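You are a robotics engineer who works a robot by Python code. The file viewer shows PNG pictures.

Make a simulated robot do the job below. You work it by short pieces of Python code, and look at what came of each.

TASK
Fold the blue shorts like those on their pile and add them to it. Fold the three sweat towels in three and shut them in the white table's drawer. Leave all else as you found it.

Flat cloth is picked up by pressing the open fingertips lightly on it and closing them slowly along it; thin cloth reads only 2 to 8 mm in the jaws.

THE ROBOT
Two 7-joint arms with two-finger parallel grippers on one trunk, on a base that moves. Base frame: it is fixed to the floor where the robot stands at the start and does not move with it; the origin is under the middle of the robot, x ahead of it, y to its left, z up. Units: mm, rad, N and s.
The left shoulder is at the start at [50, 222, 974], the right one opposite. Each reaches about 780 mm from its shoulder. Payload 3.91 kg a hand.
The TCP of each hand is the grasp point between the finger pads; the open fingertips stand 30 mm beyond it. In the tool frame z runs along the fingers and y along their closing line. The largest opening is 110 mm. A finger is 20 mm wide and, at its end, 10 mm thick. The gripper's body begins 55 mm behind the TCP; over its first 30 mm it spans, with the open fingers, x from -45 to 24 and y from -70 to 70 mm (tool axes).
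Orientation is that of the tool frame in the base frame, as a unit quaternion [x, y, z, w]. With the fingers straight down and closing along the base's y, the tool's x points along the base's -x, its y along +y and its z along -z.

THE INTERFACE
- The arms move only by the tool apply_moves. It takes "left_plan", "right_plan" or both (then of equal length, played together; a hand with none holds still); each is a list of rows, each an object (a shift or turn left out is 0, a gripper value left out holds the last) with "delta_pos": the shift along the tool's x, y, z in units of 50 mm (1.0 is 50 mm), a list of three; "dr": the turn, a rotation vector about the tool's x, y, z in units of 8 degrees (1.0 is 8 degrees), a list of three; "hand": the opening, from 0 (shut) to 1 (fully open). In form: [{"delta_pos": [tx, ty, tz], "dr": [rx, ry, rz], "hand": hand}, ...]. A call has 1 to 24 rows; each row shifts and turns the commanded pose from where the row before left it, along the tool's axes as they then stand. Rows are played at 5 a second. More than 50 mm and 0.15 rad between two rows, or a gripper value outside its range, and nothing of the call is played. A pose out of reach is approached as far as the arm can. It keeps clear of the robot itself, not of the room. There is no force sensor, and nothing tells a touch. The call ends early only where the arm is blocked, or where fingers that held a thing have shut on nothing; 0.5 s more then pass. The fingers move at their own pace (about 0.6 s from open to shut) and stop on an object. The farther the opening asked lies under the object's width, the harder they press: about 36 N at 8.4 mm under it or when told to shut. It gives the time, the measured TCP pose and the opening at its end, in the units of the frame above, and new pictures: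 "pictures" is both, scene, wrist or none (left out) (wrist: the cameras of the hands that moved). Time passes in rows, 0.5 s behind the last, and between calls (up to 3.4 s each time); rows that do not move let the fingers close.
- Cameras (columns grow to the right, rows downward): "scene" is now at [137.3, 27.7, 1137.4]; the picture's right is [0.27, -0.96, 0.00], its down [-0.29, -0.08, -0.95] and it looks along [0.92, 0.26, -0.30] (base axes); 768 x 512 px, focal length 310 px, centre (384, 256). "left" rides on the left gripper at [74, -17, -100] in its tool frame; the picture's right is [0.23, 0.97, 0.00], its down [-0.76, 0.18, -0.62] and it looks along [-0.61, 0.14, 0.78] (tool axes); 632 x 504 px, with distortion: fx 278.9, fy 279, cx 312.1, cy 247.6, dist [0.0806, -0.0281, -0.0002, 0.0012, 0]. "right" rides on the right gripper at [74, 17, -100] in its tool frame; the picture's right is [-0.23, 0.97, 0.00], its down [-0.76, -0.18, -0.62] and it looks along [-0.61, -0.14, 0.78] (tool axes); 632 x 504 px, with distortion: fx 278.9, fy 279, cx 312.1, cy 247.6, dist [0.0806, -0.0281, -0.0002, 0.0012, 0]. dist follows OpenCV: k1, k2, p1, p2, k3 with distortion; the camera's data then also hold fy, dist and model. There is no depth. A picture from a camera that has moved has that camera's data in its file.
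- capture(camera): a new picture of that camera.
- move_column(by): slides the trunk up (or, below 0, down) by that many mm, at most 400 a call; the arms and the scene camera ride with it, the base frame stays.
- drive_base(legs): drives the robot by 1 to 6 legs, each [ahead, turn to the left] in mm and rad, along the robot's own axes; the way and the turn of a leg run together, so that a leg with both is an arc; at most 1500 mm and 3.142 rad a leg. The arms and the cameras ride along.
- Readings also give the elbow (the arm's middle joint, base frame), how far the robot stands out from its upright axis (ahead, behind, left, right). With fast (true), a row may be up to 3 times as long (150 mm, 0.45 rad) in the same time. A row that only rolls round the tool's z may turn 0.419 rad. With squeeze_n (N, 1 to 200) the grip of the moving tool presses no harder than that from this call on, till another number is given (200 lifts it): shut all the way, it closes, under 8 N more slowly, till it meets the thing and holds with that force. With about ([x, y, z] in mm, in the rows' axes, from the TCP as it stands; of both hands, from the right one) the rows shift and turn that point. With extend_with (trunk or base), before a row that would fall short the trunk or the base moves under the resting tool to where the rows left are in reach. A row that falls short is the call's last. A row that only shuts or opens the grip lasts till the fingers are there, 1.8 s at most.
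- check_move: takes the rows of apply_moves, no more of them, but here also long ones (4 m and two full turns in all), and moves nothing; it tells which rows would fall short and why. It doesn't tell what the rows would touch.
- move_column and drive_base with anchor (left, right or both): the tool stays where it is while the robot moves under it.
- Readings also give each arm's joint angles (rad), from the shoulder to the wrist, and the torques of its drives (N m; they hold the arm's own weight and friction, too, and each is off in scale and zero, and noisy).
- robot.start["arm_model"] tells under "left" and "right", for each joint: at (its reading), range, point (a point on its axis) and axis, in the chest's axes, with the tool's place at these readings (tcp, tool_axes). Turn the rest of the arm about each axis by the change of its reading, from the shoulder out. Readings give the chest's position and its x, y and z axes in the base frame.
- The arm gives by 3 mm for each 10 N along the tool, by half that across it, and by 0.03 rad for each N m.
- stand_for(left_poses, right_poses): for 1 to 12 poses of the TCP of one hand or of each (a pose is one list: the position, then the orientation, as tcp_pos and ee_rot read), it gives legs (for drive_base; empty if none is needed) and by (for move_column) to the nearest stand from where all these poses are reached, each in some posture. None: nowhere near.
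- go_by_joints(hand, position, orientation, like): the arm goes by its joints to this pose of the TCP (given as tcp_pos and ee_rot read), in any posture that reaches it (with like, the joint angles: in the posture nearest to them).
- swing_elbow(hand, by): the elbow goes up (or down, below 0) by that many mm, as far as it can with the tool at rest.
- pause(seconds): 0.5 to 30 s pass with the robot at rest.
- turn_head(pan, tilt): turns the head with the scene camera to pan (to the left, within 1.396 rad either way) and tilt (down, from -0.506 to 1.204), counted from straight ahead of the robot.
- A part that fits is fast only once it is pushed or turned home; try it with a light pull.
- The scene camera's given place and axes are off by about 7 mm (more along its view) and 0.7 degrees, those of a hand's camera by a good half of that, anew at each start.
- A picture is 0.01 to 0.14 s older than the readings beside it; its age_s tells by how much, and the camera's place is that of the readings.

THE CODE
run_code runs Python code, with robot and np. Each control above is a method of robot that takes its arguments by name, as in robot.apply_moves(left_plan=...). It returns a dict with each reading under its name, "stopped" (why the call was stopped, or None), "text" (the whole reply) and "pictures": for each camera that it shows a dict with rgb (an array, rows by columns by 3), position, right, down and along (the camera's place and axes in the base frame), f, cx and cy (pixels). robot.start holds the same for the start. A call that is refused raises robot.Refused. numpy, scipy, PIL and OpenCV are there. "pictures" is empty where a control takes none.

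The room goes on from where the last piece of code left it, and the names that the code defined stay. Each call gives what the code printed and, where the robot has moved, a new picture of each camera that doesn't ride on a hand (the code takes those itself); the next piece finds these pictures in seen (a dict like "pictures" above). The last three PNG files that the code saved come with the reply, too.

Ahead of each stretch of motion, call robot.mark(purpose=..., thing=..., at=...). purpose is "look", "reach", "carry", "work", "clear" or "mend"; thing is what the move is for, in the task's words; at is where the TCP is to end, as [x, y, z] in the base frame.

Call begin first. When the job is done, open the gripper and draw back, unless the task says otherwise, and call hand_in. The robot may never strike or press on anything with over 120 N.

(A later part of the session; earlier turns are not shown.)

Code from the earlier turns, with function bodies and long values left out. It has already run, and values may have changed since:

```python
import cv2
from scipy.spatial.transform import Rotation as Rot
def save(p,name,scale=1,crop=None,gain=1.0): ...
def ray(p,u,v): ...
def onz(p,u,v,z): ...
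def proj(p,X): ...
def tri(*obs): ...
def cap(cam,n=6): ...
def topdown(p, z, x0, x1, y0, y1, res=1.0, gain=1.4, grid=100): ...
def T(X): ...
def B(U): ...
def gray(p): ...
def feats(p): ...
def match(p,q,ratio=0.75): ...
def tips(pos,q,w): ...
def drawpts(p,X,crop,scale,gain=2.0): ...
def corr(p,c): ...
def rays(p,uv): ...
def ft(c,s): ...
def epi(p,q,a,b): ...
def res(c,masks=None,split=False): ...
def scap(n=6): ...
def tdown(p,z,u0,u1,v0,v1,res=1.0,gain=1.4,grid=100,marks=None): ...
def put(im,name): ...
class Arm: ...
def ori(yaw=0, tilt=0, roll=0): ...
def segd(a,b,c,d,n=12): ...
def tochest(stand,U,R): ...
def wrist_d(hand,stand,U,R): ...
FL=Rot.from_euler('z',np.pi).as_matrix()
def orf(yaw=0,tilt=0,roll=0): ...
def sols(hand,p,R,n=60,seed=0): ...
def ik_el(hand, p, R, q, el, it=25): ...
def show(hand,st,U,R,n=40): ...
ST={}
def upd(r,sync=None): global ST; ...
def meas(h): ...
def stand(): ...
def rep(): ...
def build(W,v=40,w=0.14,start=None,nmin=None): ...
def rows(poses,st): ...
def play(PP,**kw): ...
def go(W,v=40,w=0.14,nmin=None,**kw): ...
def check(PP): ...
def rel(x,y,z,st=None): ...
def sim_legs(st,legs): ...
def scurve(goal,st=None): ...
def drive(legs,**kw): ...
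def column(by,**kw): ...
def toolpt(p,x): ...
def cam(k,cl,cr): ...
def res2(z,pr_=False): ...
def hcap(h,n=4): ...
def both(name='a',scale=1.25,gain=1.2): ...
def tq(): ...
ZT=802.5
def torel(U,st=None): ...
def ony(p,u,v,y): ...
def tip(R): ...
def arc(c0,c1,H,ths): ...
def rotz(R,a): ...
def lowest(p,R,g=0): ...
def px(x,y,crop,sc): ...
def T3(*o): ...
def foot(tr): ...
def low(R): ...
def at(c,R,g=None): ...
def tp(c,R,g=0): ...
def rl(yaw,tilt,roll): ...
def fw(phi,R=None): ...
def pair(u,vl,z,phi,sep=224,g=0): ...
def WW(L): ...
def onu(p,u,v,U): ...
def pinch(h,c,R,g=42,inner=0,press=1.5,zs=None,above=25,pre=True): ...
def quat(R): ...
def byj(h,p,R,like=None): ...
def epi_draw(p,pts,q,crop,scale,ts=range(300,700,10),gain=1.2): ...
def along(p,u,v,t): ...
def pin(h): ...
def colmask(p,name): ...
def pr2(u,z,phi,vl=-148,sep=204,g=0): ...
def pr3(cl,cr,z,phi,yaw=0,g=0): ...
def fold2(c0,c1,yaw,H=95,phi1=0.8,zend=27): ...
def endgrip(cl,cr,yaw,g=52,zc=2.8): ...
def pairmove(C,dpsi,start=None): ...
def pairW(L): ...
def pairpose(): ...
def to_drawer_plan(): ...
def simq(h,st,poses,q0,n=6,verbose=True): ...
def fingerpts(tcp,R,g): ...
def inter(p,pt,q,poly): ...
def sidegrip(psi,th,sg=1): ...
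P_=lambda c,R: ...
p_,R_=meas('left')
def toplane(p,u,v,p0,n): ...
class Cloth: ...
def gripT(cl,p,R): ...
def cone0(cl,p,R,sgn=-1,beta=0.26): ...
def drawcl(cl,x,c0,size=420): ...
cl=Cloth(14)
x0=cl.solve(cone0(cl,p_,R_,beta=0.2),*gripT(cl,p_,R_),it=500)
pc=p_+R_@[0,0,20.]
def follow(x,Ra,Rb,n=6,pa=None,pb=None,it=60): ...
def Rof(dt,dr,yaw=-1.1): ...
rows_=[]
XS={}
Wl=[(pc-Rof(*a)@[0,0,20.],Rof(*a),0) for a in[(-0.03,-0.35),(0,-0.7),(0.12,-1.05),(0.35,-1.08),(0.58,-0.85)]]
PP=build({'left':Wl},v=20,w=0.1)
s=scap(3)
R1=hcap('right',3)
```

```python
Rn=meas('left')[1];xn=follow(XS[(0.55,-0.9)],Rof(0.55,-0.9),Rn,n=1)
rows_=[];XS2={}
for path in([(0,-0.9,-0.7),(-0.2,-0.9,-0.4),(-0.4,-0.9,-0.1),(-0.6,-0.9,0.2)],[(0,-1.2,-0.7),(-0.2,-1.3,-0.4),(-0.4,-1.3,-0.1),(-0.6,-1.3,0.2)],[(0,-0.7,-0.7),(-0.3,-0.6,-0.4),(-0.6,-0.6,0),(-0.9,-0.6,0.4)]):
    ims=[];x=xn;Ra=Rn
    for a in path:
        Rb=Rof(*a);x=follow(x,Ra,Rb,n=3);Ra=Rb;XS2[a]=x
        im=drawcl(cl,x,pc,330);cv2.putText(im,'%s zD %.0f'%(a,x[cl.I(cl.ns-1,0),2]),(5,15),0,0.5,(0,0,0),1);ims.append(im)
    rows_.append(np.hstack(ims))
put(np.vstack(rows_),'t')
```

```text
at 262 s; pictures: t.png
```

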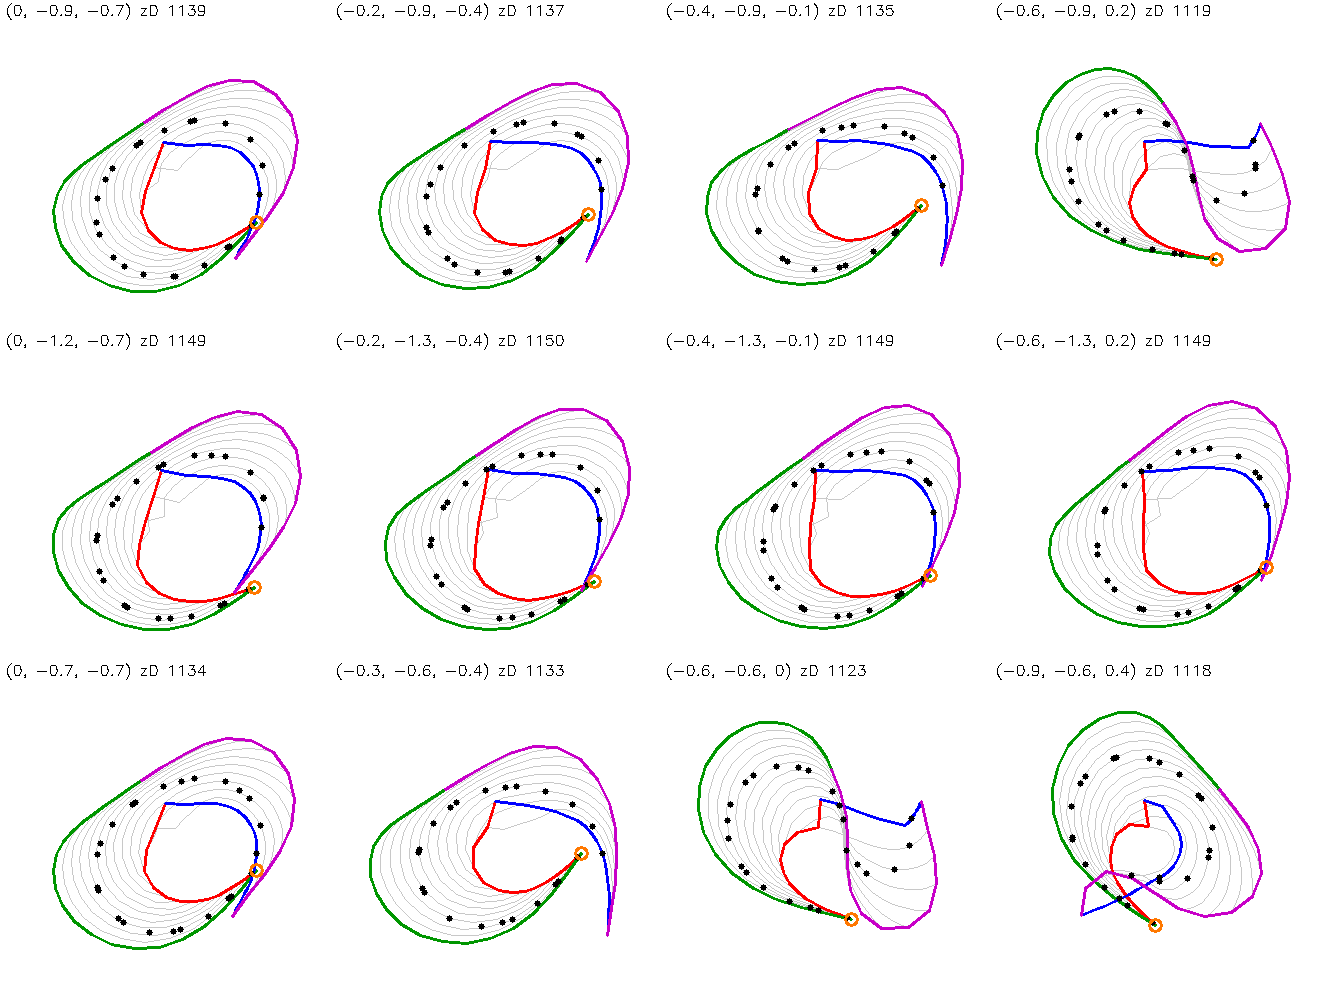

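```python
Wl=[(pc-Rof(*a)@[0,0,20.],Rof(*a),0) for a in[(0,-0.75,-0.7),(-0.35,-0.7,-0.35),(-0.7,-0.65,-0.05)]]
simq('left',stand(),[w[:2] for w in Wl],ST['left_joint angles'])
PP=build({'left':Wl},v=20,w=0.11);r=check(PP)
if 'every row' in r['text']:
    robot.mark(purpose='work',thing='green sweat towel',at=B(Wl[-1][0]).tolist())
    play(PP);rep()
```

```text
left [1069. -108. 1348.] q [ 1.78  0.88 -1.13  1.56  2.07 -1.02  0.51] err 0.000 el [248. 439.  52.] wd 445
  left [1069. -110. 1352.] q [ 1.96  0.77 -1.24  1.44  2.   -1.26  0.74] err 0.000 el [258. 415.  92.] wd 468
  left [1072. -112. 1355.] q [ 2.06  0.61 -1.31  1.2   2.04 -1.52  0.85] err 0.000 el [273. 377. 124.] wd 507
10 rows: every row is in reach
t 265.3 stopped None stand [ 554.99 -246.55    0.01 1197.9 ]
  left [1072.4 -112.4 1355.5] err [ 0.6 -0.1  0.3] rot err 0.005 grip 3.6 q [ 2.08  0.6  -1.34  1.17  2.06 -1.51  0.84] el [ 822.  129. 1326.]
  right [1010.1 -409.8 1110. ] err [-0.1  0.4  0. ] rot err 0.002 grip 42.3 q [ 0.63  1.21 -0.7   2.03 -0.74  0.47 -1.11] el [ 689. -743. 1112.]
at 265 s; pictures: scene
```

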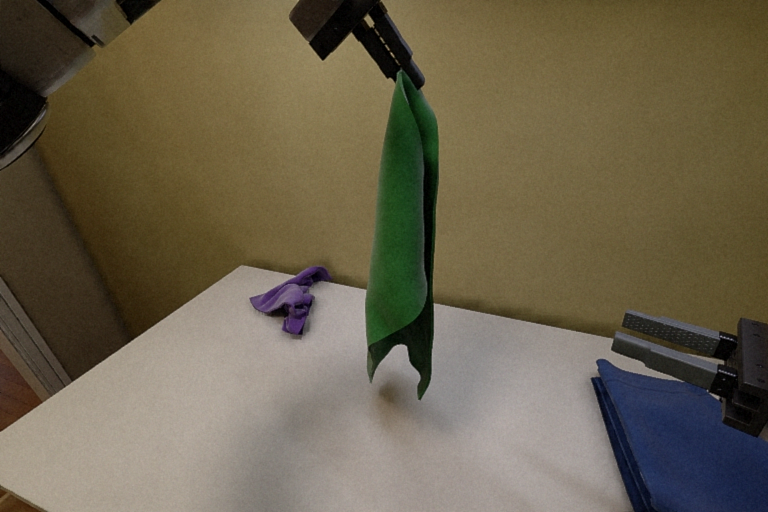

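```python
s=scap(3);R1=hcap('right',3)
save(s,'s',3,crop=(290,50,520,420),gain=1.9);save(R1,'a',2,gain=1.5)
```

```text
at 268 s; pictures: s.png, a.png
```

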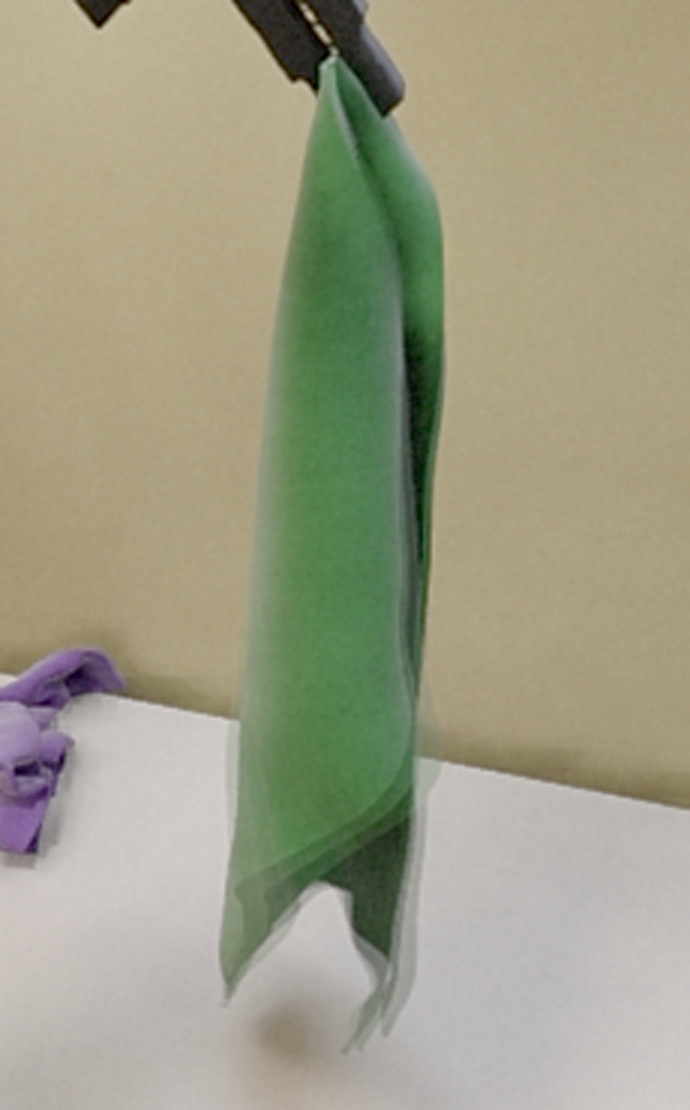

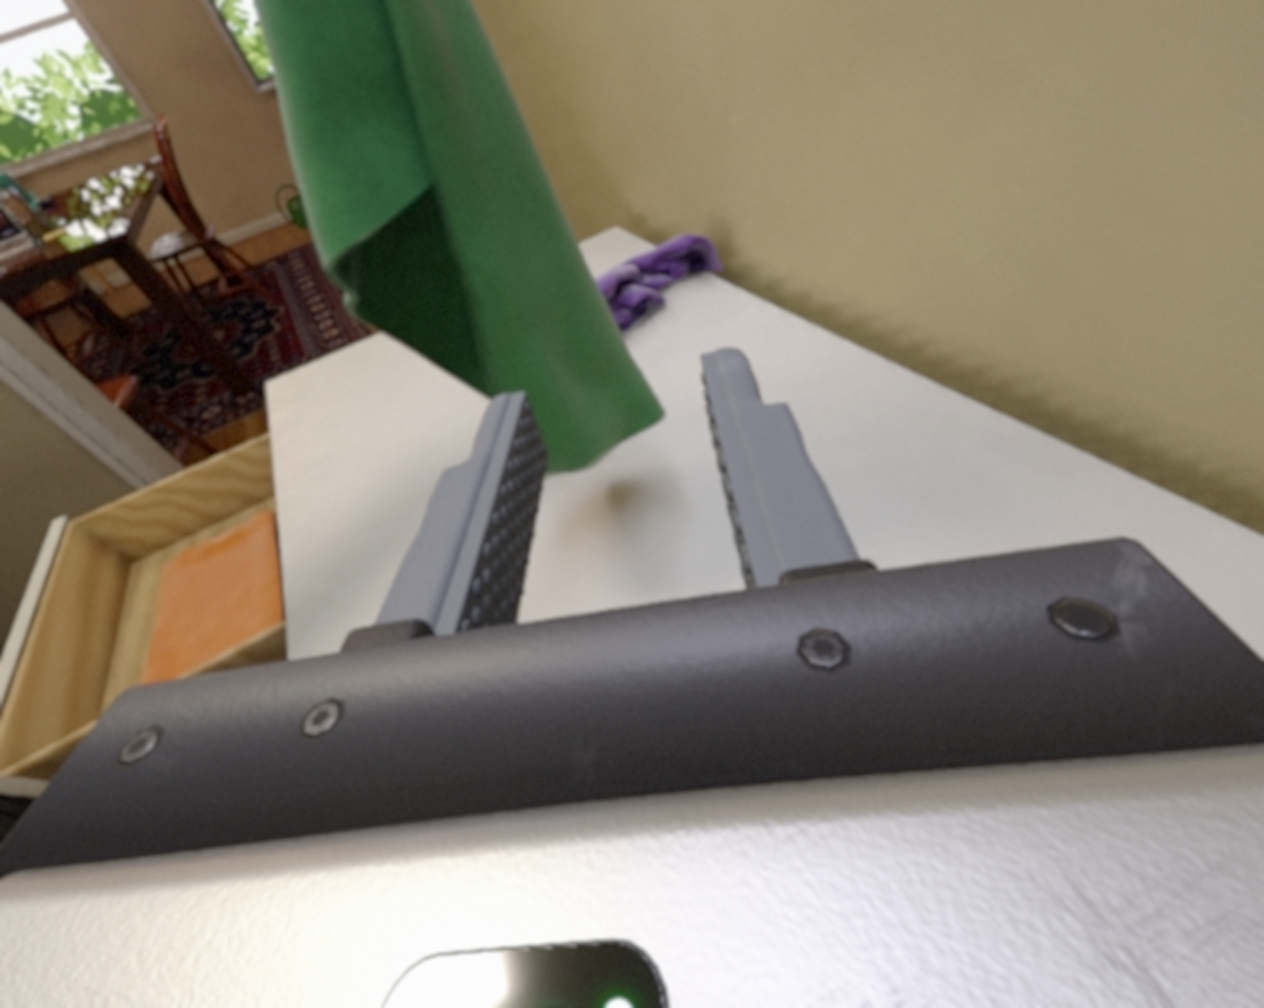

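```python
s=scap(4);R1=hcap('right',3);La=hcap('left',2)
save(s,'s',4,crop=(330,130,480,420),gain=2.2);save(R1,'a',4,crop=(110,0,360,260),gain=1.9);save(La,'b',2,gain=1.7)
```

```text
at 272 s; pictures: s.png, a.png, b.png
```

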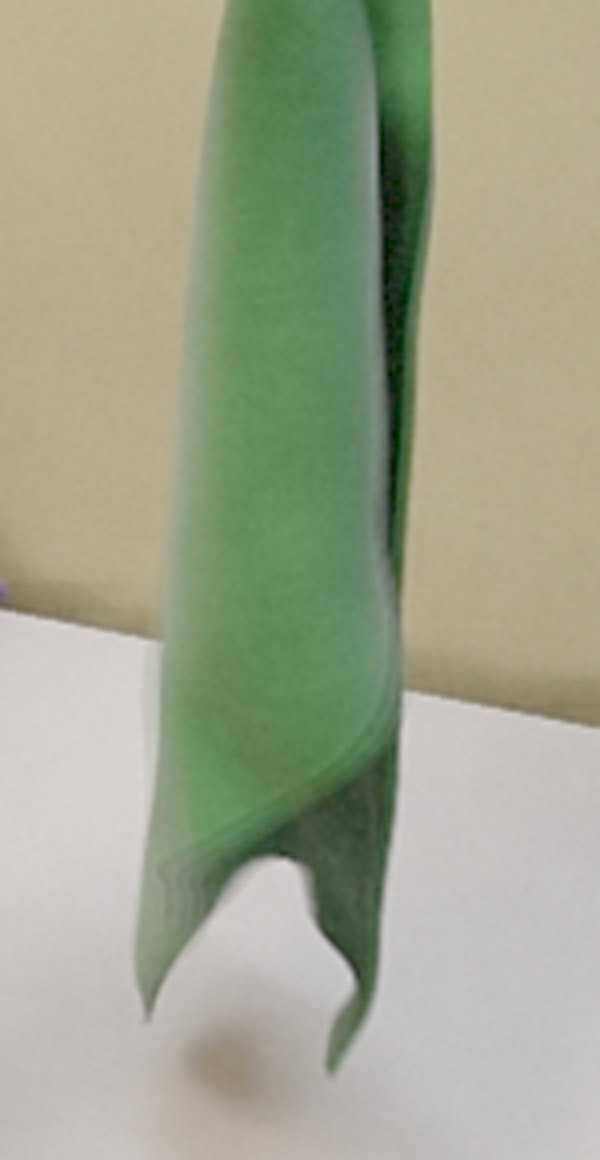

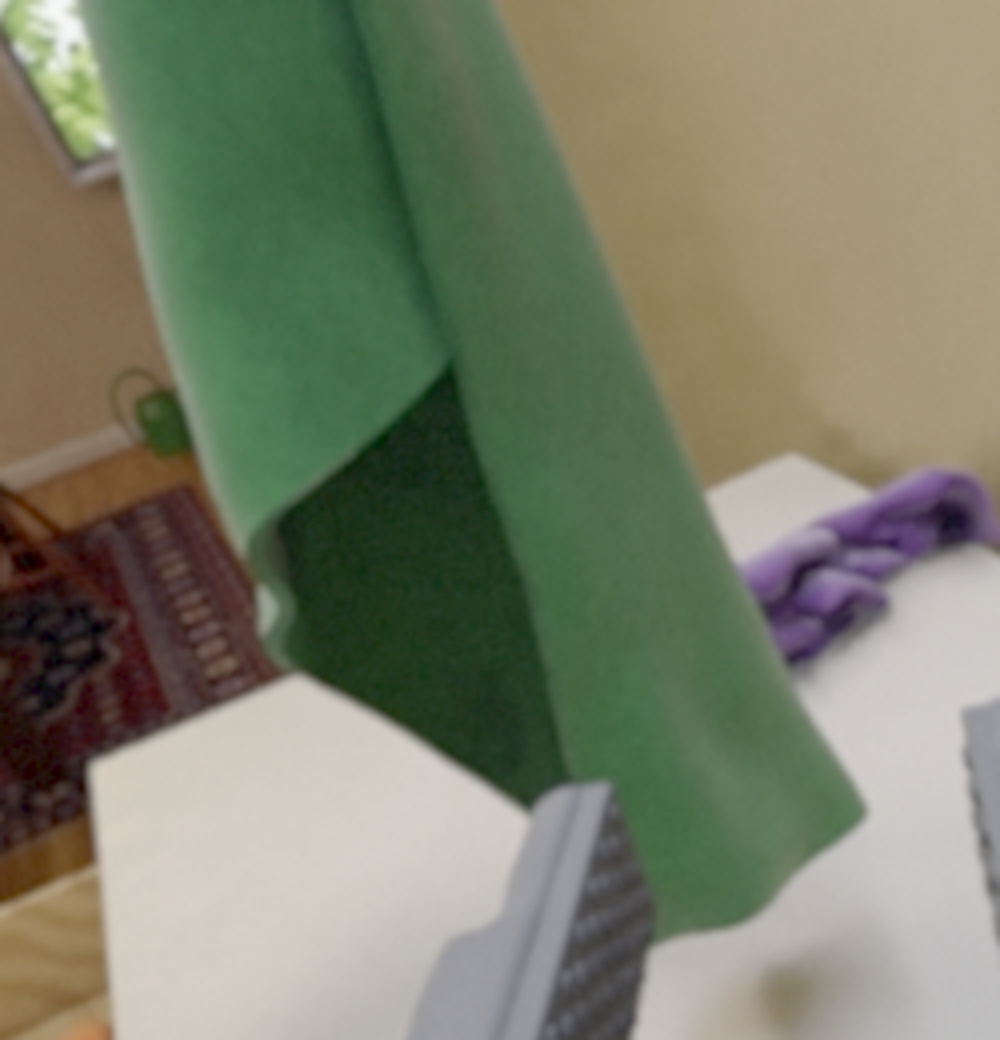

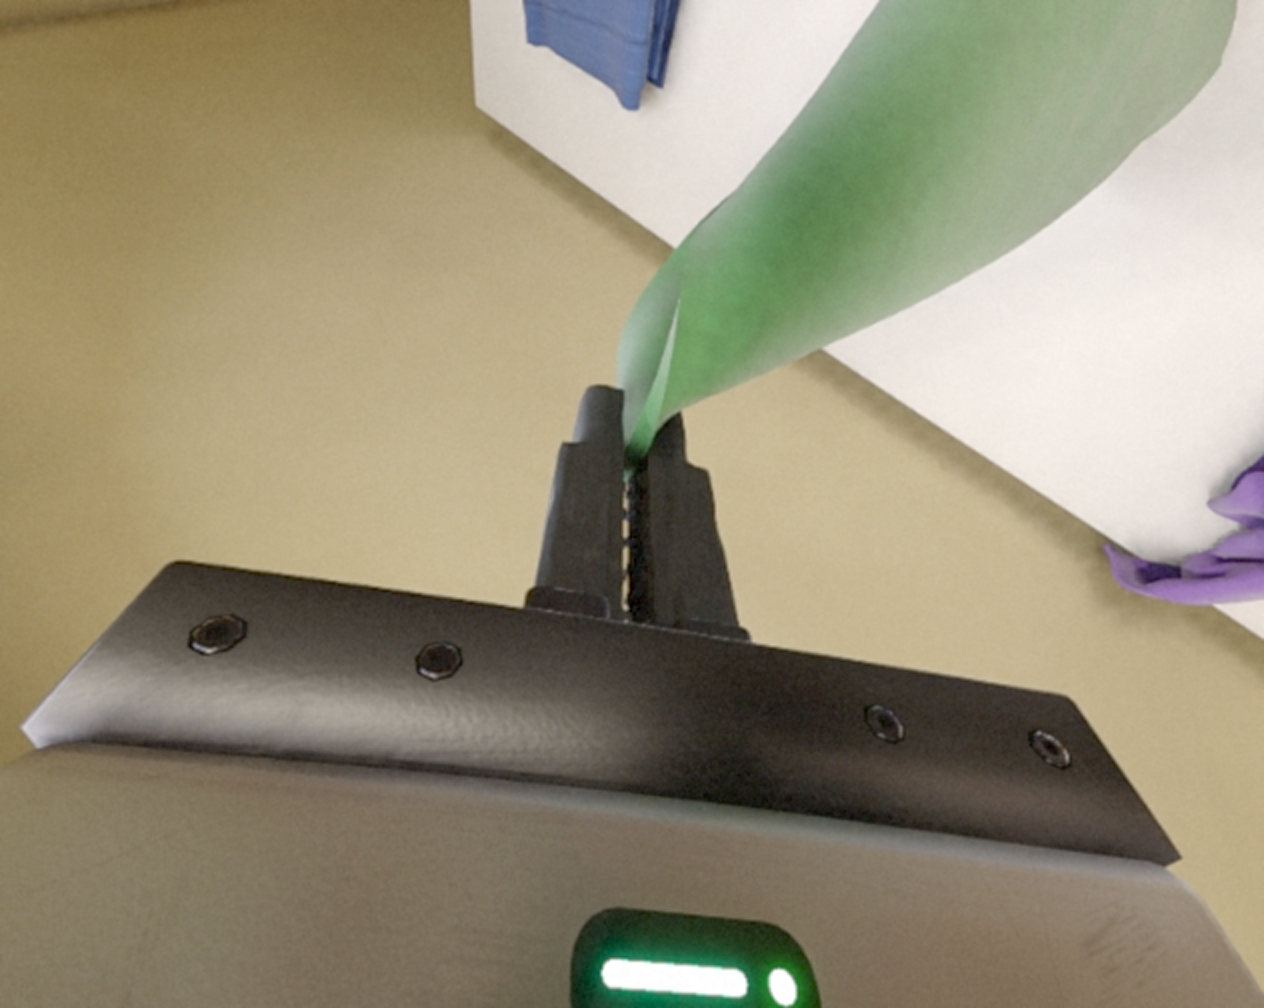

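```python
s=scap(4);R1=hcap('right',4);S4=s
c8=(330,130,480,420);c9=(110,0,360,260)
save(s,'s',4,crop=c8,gain=2.2);save(R1,'a',4,crop=c9,gain=1.9)
def greenmask(p):
    im=p['rgb'].astype(float);return (im[...,1]>1.12*im[...,0])&(im[...,1]>1.1*im[...,2])
print(T(R1['position']))
```

```text
[ 987.13 -492.06 1189.77]
at 272 s; pictures: s.png, a.png
```

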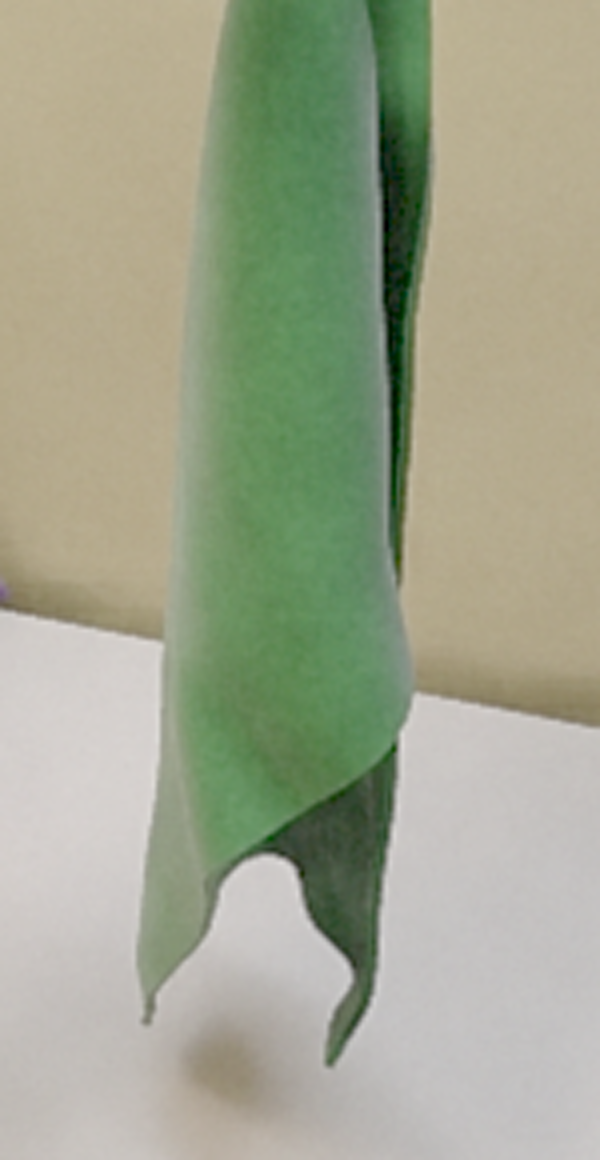

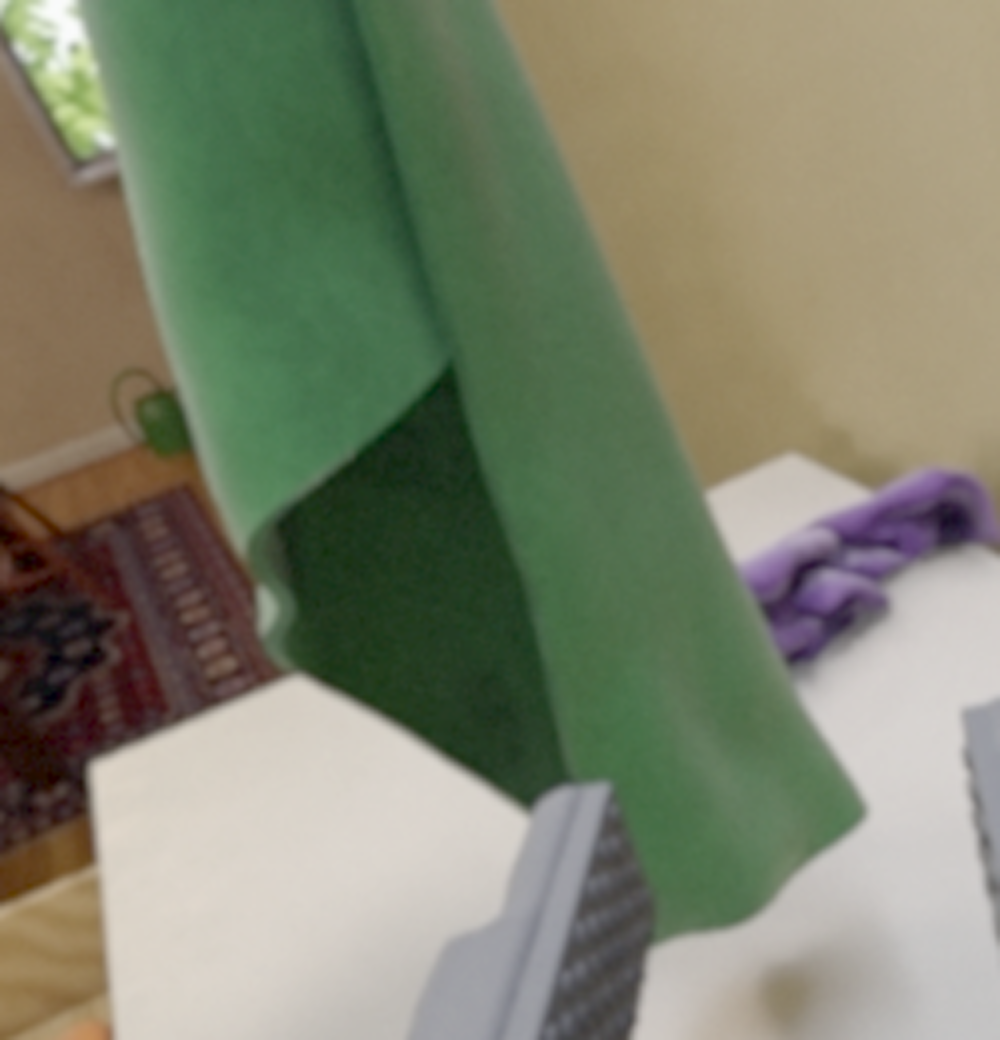

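```python
polyS=[px(*q,c8,4) for q in[(147,1022),(160,985),(205,930),(215,880),(250,850),(320,800),(375,765),(400,735),(412,700),(405,640),(392,560)]]
for pt in[(450,360),(410,400),(370,440),(320,480),(280,512),(252,548),(262,620),(300,675),(420,740),(530,810)]:
    print('long edge',pt,inter(R1,px(*pt,c9,4),s,polyS[3:] if pt[1]<560 else polyS[:5]))
polyW=[px(*q,c8,4) for q in[(428,200),(412,350),(402,550),(394,750),(384,880),(372,1000),(330,1065)]]
for pt in[(355,10),(400,190),(452,360),(510,540),(570,770)]: print('wall edge',pt,inter(R1,px(*pt,c9,4),s,polyW))
o,d=ray(R1,*px(450,360,c9,4));print([T(o+d*t).round() for t in(300,320,340,360)])
put(epi_draw(R1,[px(*q,c9,4) for q in[(450,360),(370,440),(280,512),(252,548),(300,675)]],s,c8,4,ts=range(280,450,10),gain=2.2),'s')
```

```text
long edge (450, 360) (array([1041.6, -170.4, 1115.9]), 0.14)
long edge (410, 400) (array([1027.8, -175.2, 1112.2]), 0.17)
long edge (370, 440) (array([1014.6, -179.3, 1108.8]), 0.02)
long edge (320, 480) (array([ 999.5, -183.4, 1106.1]), 0.01)
long edge (280, 512) (array([ 987.7, -182.4, 1102.7]), 0.08)
long edge (252, 548) (array([ 977.6, -175.8, 1095.9]), 0.07)
long edge (262, 620) (array([ 967.2, -143.4, 1066.9]), 2.37)
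long edge (300, 675) (array([ 969. , -132.9, 1047. ]), 0.02)
long edge (420, 740) (array([ 990.4, -123.6, 1008.6]), 0.06)
long edge (530, 810) (array([1013.6, -107.4,  956.8]), 0.04)
wall edge (355, 10) (array([1052.2, -167. , 1177.7]), 0.3)
wall edge (400, 190) (array([1045.9, -169.3, 1148.1]), 0.49)
wall edge (452, 360) (array([1042.1, -171.3, 1116.1]), 0.4)
wall edge (510, 540) (array([1037. , -174.3, 1073.5]), 0.22)
wall edge (570, 770) (array([1025.5, -177.8, 1005.9]), 0.07)
[array([1036., -204., 1123.]), array([1039., -184., 1119.]), array([1042., -165., 1115.]), array([1046., -146., 1110.])]
at 272 s; pictures: s.png
```

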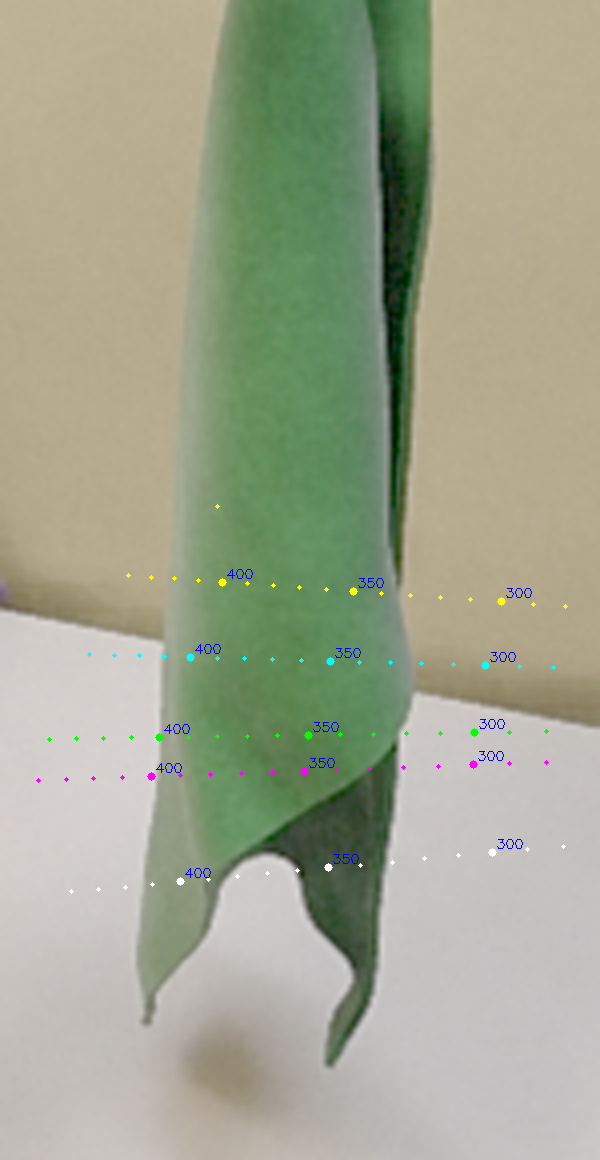

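```python
def nrm(a): a=np.array(a,float);return a/np.linalg.norm(a)
def frame(z,x):
    z=nrm(z);x=nrm(np.array(x,float)-(np.array(x)@z)*z);return np.c_[x,np.cross(z,x),z]
E=np.array([1025,-176,1111.5]);t_=nrm([.93,.29,.23]);g_=nrm([-.265,.082,.96]);n_=np.cross(t_,g_)
Rq=frame([-.17,.77,.62],-t_);Q=E+24*nrm(g_+0.15*t_)
qr=ST['right_joint angles'];st0=stand()
for sgn in(1,-1):
    F=np.eye(3) if sgn==1 else FL;print('cam at -u' if sgn==1 else 'cam at +u')
    Pz=lambda c,R:(np.array(c,float)-28*R[:,2],R@F)
    L=[Pz(Q-14*g_-50*Rq[:,2],Rq),Pz(Q,Rq),Pz(Q+[-60,-30,0],Rq),Pz(Q+[40,-30,15],Rq),Pz((1150,-365,1300),sidegrip(-0.5,0.9,-1)),Pz((1150,-365,ZT+425),sidegrip(-0.5,0.8,-1)),Pz((1000,-365,ZT+280),sidegrip(-0.9,0.7,-1)),Pz((850,-365,ZT+112),sidegrip(-1.5,0.7,-1)),Pz((1000,-365,ZT+23),sidegrip(-1.57,0.7,-1))]
    simq('right',st0,L,qr,n=10)
```

```text
cam at -u
  right [1039. -234. 1073.] q [ 0.61 -0.35  0.59  1.13 -1.59  1.95 -2.95] err 0.107 el [ 208. -125. -233.] wd 511
  right [1027. -195. 1118.] q [ 0.54 -0.35  0.09  1.27 -1.26  1.57 -2.95] err 0.295 el [ 210. -122. -231.] wd 496
  right [ 967. -225. 1118.] q [ 0.33 -0.35  0.06  1.53 -1.23  1.59 -2.9 ] err 0.051 el [ 161. -122. -258.] wd 450
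  right [1067. -225. 1133.] q [ 0.69 -0.35  0.25  1.07 -1.29  1.67 -2.95] err 0.235 el [ 257. -130. -194.] wd 528
  right [1135. -387. 1308.] q [ 1.36  0.65 -0.6   1.51 -1.57  1.14 -2.95] err 0.137 el [ 292. -393.  -35.] wd 454
  right [1133. -385. 1237.] q [ 1.24  0.77 -0.73  1.65 -1.63  0.96 -2.92] err 0.026 el [ 266. -419.  -59.] wd 426
  right [ 987. -383. 1099.] q [ 0.94  1.11 -0.79  2.23 -1.74  0.97 -2.37] err 0.000 el [ 176. -482.  -75.] wd 293
  right [ 848. -383.  936.] q [ 0.58  1.24 -1.    2.35 -1.67  0.88 -2.27] err 0.000 el [ 120. -499.  -87.] wd 262
  right [1000. -383.  847.] q [ 0.73  0.78 -1.04  1.56 -1.51  1.07 -2.69] err 0.000 el [ 206. -420. -160.] wd 445
cam at +u
  right [1039. -234. 1073.] q [ 0.8   0.25 -0.95  1.01 -0.09  1.36 -0.45] err 0.000 el [ 269. -279. -194.] wd 531
  right [1027. -195. 1118.] q [ 0.83  0.22 -0.95  1.17 -0.09  1.18 -0.43] err 0.000 el [ 274. -273. -190.] wd 510
  right [ 967. -225. 1118.] q [ 0.68  0.41 -0.93  1.53 -0.09  1.05 -0.45] err 0.000 el [ 234. -326. -211.] wd 450
  right [1067. -225. 1133.] q [ 0.93  0.21 -0.93  0.99 -0.07  1.3  -0.36] err 0.001 el [ 293. -270. -167.] wd 534
  right [1135. -387. 1308.] q [ 1.79  0.86 -1.33  1.47 -1.04  0.78 -0.  ] err 0.000 el [ 253. -435.   49.] wd 461
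  right [1133. -385. 1237.] q [ 1.73  0.94 -1.46  1.65 -1.24  0.59  0.15] err 0.001 el [ 239. -451.   34.] wd 426
  right [ 987. -383. 1099.] q [ 1.74  1.22 -1.7   2.23 -1.62  0.63  0.82] err 0.000 el [ 170. -495.   18.] wd 293
  right [ 848. -383.  936.] q [ 1.45  1.27 -1.95  2.35 -1.59  0.61  0.9 ] err 0.000 el [ 154. -501.  -20.] wd 262
  right [1000. -383.  847.] q [ 1.24  0.84 -1.8   1.56 -1.05  0.71  0.32] err 0.000 el [ 250. -431.  -72.] wd 445
at 272 s; pictures: none, as the robot has not moved
```

```python
Rq=frame([-.17,.77,.62],t_);fq=Rq[:,2]
tq_=lambda c,g,R=None:(np.array(c,float)-30*(Rq if R is None else R)[:,2],Rq if R is None else R,g)
PP=build({'right':[tq_(Q-14*g_-50*fq,34)]},v=26,w=0.13);check(PP)
robot.mark(purpose='reach',thing='green sweat towel',at=B(Q-30*fq).tolist())
play(PP);rep()
s=scap(3);R2=hcap('right',3)
put(drawpts(s,fingerpts(Q-14*g_-30*fq,Rq,34),(330,180,500,380),5,2.0),'s');put(drawpts(R2,np.vstack([fingerpts(Q-14*g_-30*fq,Rq,34),B(E)]),(120,40,520,340),3,1.7),'a')
```

```text
15 rows: every row is in reach
t 275.7 stopped None stand [ 555.   -246.65    0.01 1198.2 ]
  left [1072.5 -112.9 1356.2] err [ 0.7 -0.6  1. ] rot err 0.005 grip 3.6 q [ 2.08  0.6  -1.34  1.17  2.05 -1.51  0.83] el [ 822.  129. 1326.]
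  right [1039.4 -235.7 1072.9] err [ 0.2 -0.1  0.7] rot err 0.003 grip 33.3 q [ 0.81  0.24 -0.94  1.   -0.1   1.37 -0.45] el [ 825. -524. 1004.]
at 276 s; pictures: scene, s.png, a.png
```

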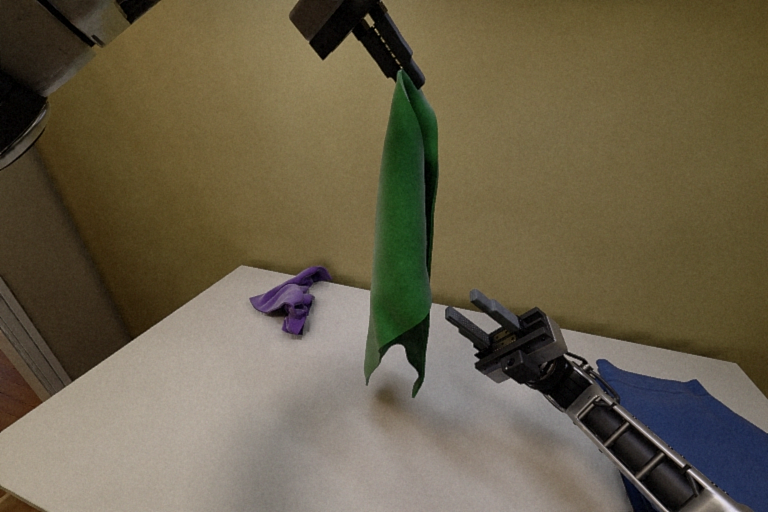

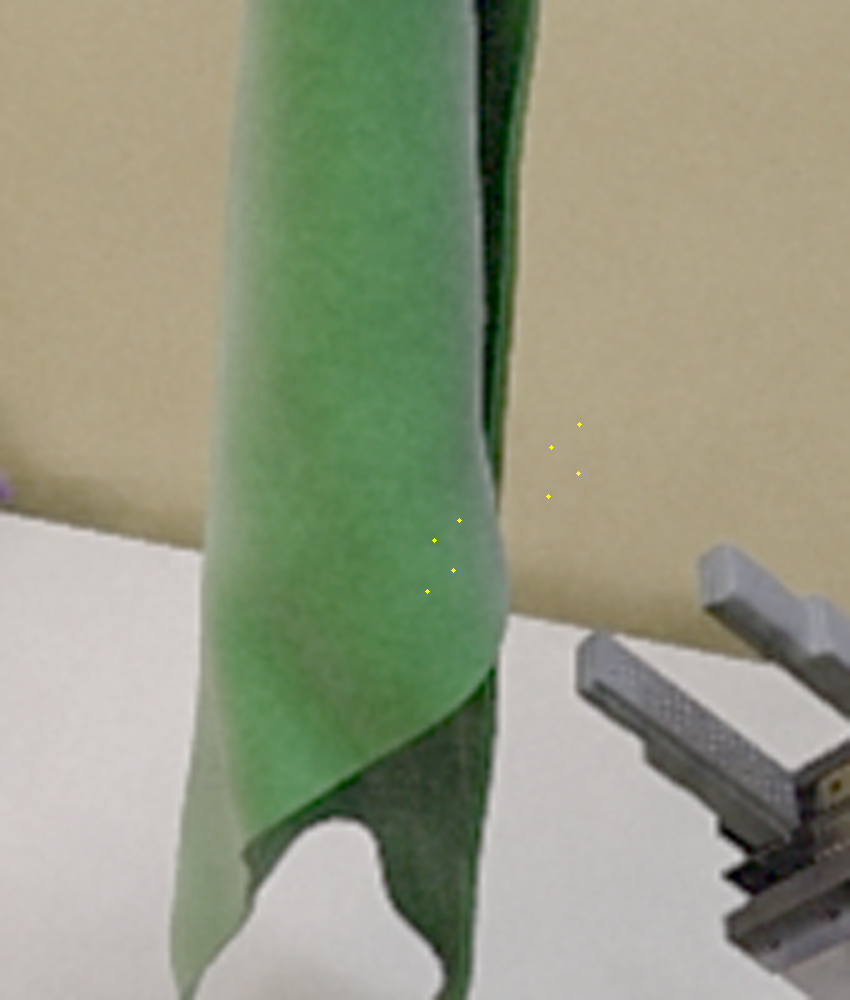

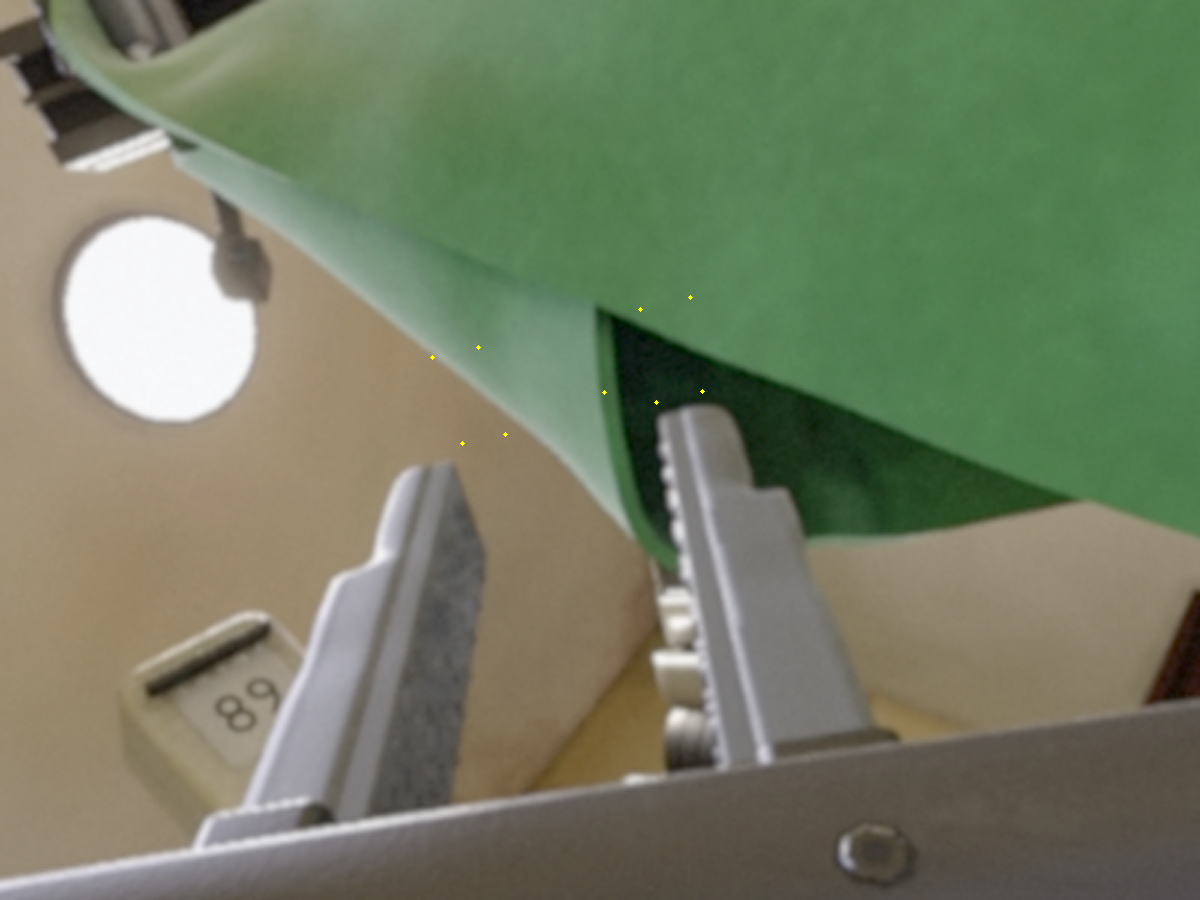

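```python
Q1=Q-3*t_
go({'right':[tq_(Q1-14*g_-3*fq,34),tq_(Q1+1*fq,32),tq_(Q1+2*fq,12),tq_(Q1+2*fq+[-1,0,0],0),tq_(Q1+2*fq+[-2,-1,0],0)]},v=[14,8,8,8,8],nmin=[1,2,2,1,2]);rep()
if 1.5<ST['right_grip_width']<6:
    robot.mark(purpose='work',thing='green sweat towel',at=B(Q1+[-60,-70,15]-30*fq).tolist())
    go({'right':[tq_(Q1+[-50,-22,4],0),tq_(Q1+[-68,-50,14],0)]},v=13);rep()
s=scap(2);R2=hcap('right',2)
save(s,'s',3,crop=(300,50,560,420),gain=1.9);save(R2,'a',2,gain=1.6)
```

```text
t 278.8 stopped None stand [ 554.99 -246.55    0.01 1198.2 ]
  left [1072.6 -112.7 1356.2] err [ 0.8 -0.4  1. ] rot err 0.005 grip 3.6 q [ 2.08  0.6  -1.34  1.17  2.05 -1.51  0.83] el [ 822.  129. 1326.]
  right [1022.  -196.3 1116.8] err [ 0.   0.  -0.3] rot err 0.006 grip 0.0 q [ 0.81  0.23 -0.94  1.19 -0.11  1.17 -0.43] el [ 827. -520. 1005.]
at 280 s; pictures: scene, s.png, a.png
```

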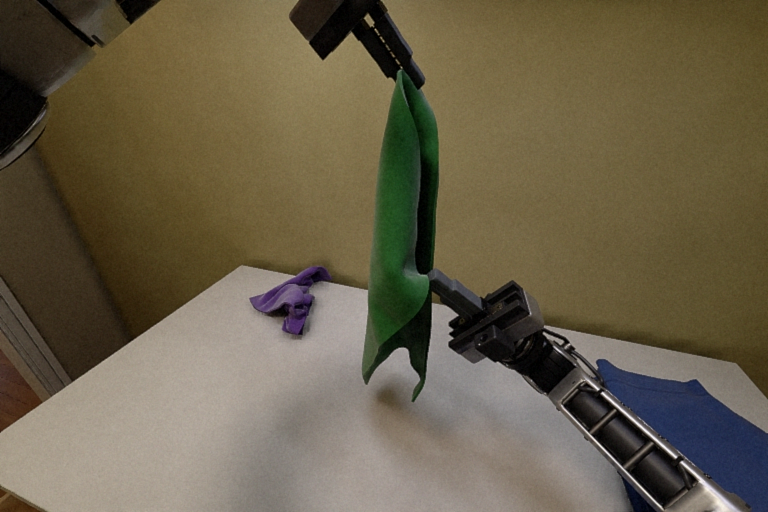

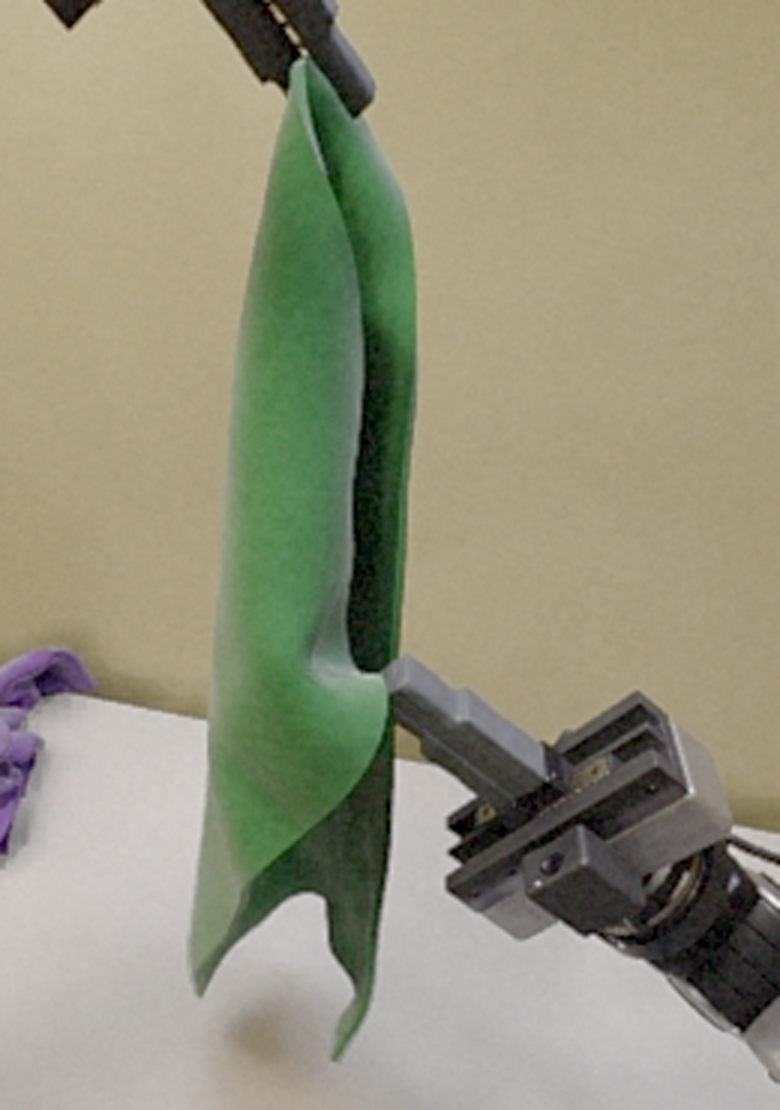

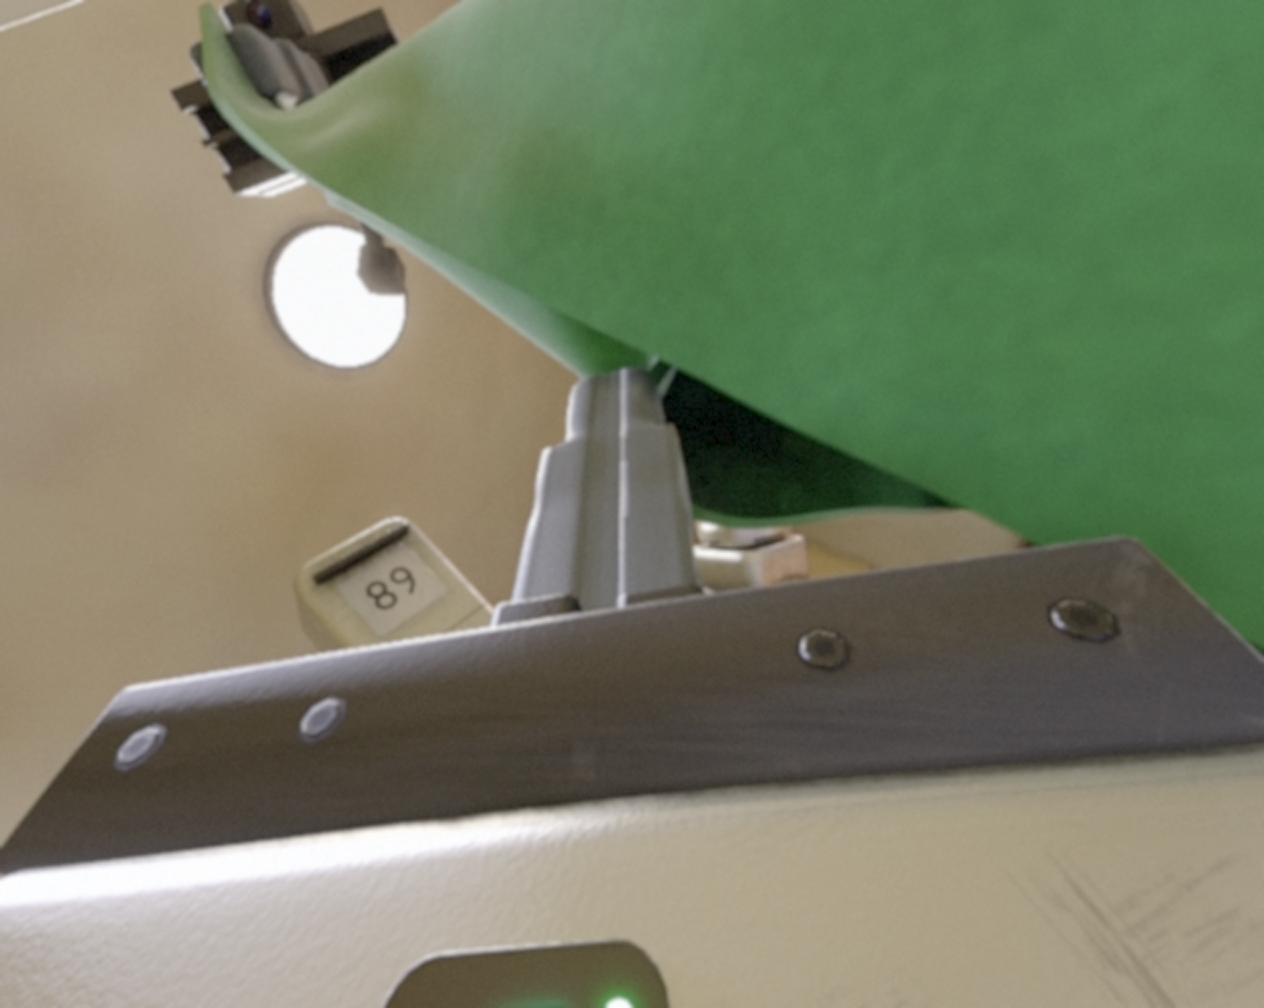

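```python
Rs_=frame([0.03,.36,.93],t_);fs=Rs_[:,2]
E2=np.array([1014,-179,1108.8]);Q2=E2+30*fs+[0,-3,0]
W={'right':[tq_(Q1+[-3,-8,-22],20),tq_(E2-14*fs,40,Rs_)]}
simq('right',stand(),[w[:2] for w in W['right']]+[tq_(Q2,0,Rs_)[:2]],ST['right_joint angles'])
PP=build(W,v=12,w=0.12);r=check(PP)
if 'every row' in r['text']:
    robot.mark(purpose='mend',thing='green sweat towel',at=B(Q2-30*fs).tolist())
    play(PP);rep()
```

```text
right [1021. -205. 1094.] q [ 0.78  0.24 -0.94  1.15 -0.11  1.23 -0.45] err 0.000 el [ 265. -276. -200.] wd 513
  right [1013. -195. 1068.] q [ 0.6  -0.06 -0.83  0.9   0.13  1.5  -0.5 ] err 0.000 el [ 229. -189. -236.] wd 545
  right [1014. -182. 1109.] q [ 0.62 -0.06 -0.82  1.03  0.14  1.35 -0.51] err 0.000 el [ 232. -190. -234.] wd 529
7 rows: every row is in reach
t 281.5 stopped None stand [ 554.99 -246.55    0.01 1198.5 ]
  left [1072.8 -112.7 1355.9] err [ 1.  -0.4  0.7] rot err 0.005 grip 3.6 q [ 2.07  0.6  -1.34  1.18  2.05 -1.51  0.83] el [ 822.  129. 1326.]
  right [1012.7 -194.6 1067.5] err [-0.   0.2 -0.3] rot err 0.007 grip 39.9 q [ 0.61 -0.07 -0.84  0.88  0.15  1.51 -0.51] el [ 786. -433.  964.]
at 282 s; pictures: scene
```

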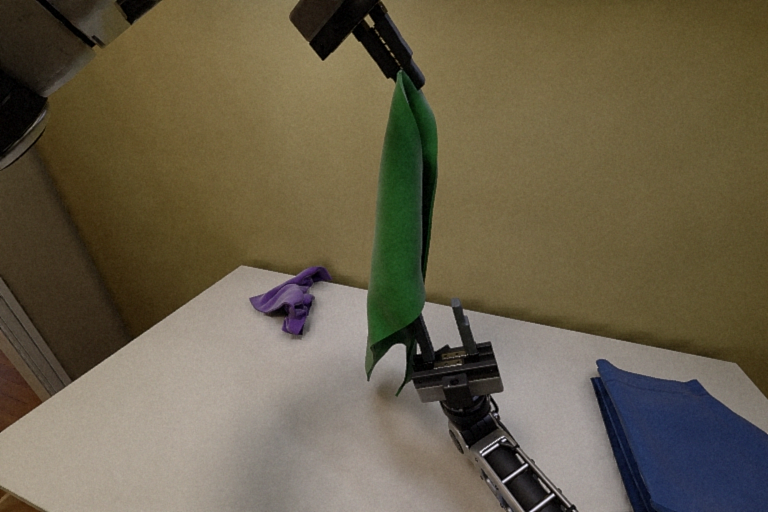

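```python
s=scap(3);R2=hcap('right',3)
put(drawpts(s,fingerpts(Q2-30*fs,Rs_,40),(330,180,500,380),5,2.0),'s');put(drawpts(R2,np.vstack([fingerpts(Q2-30*fs,Rs_,40),B(E2)]),(120,40,520,340),3,1.7),'a')
```

```text
at 284 s; pictures: s.png, a.png
```

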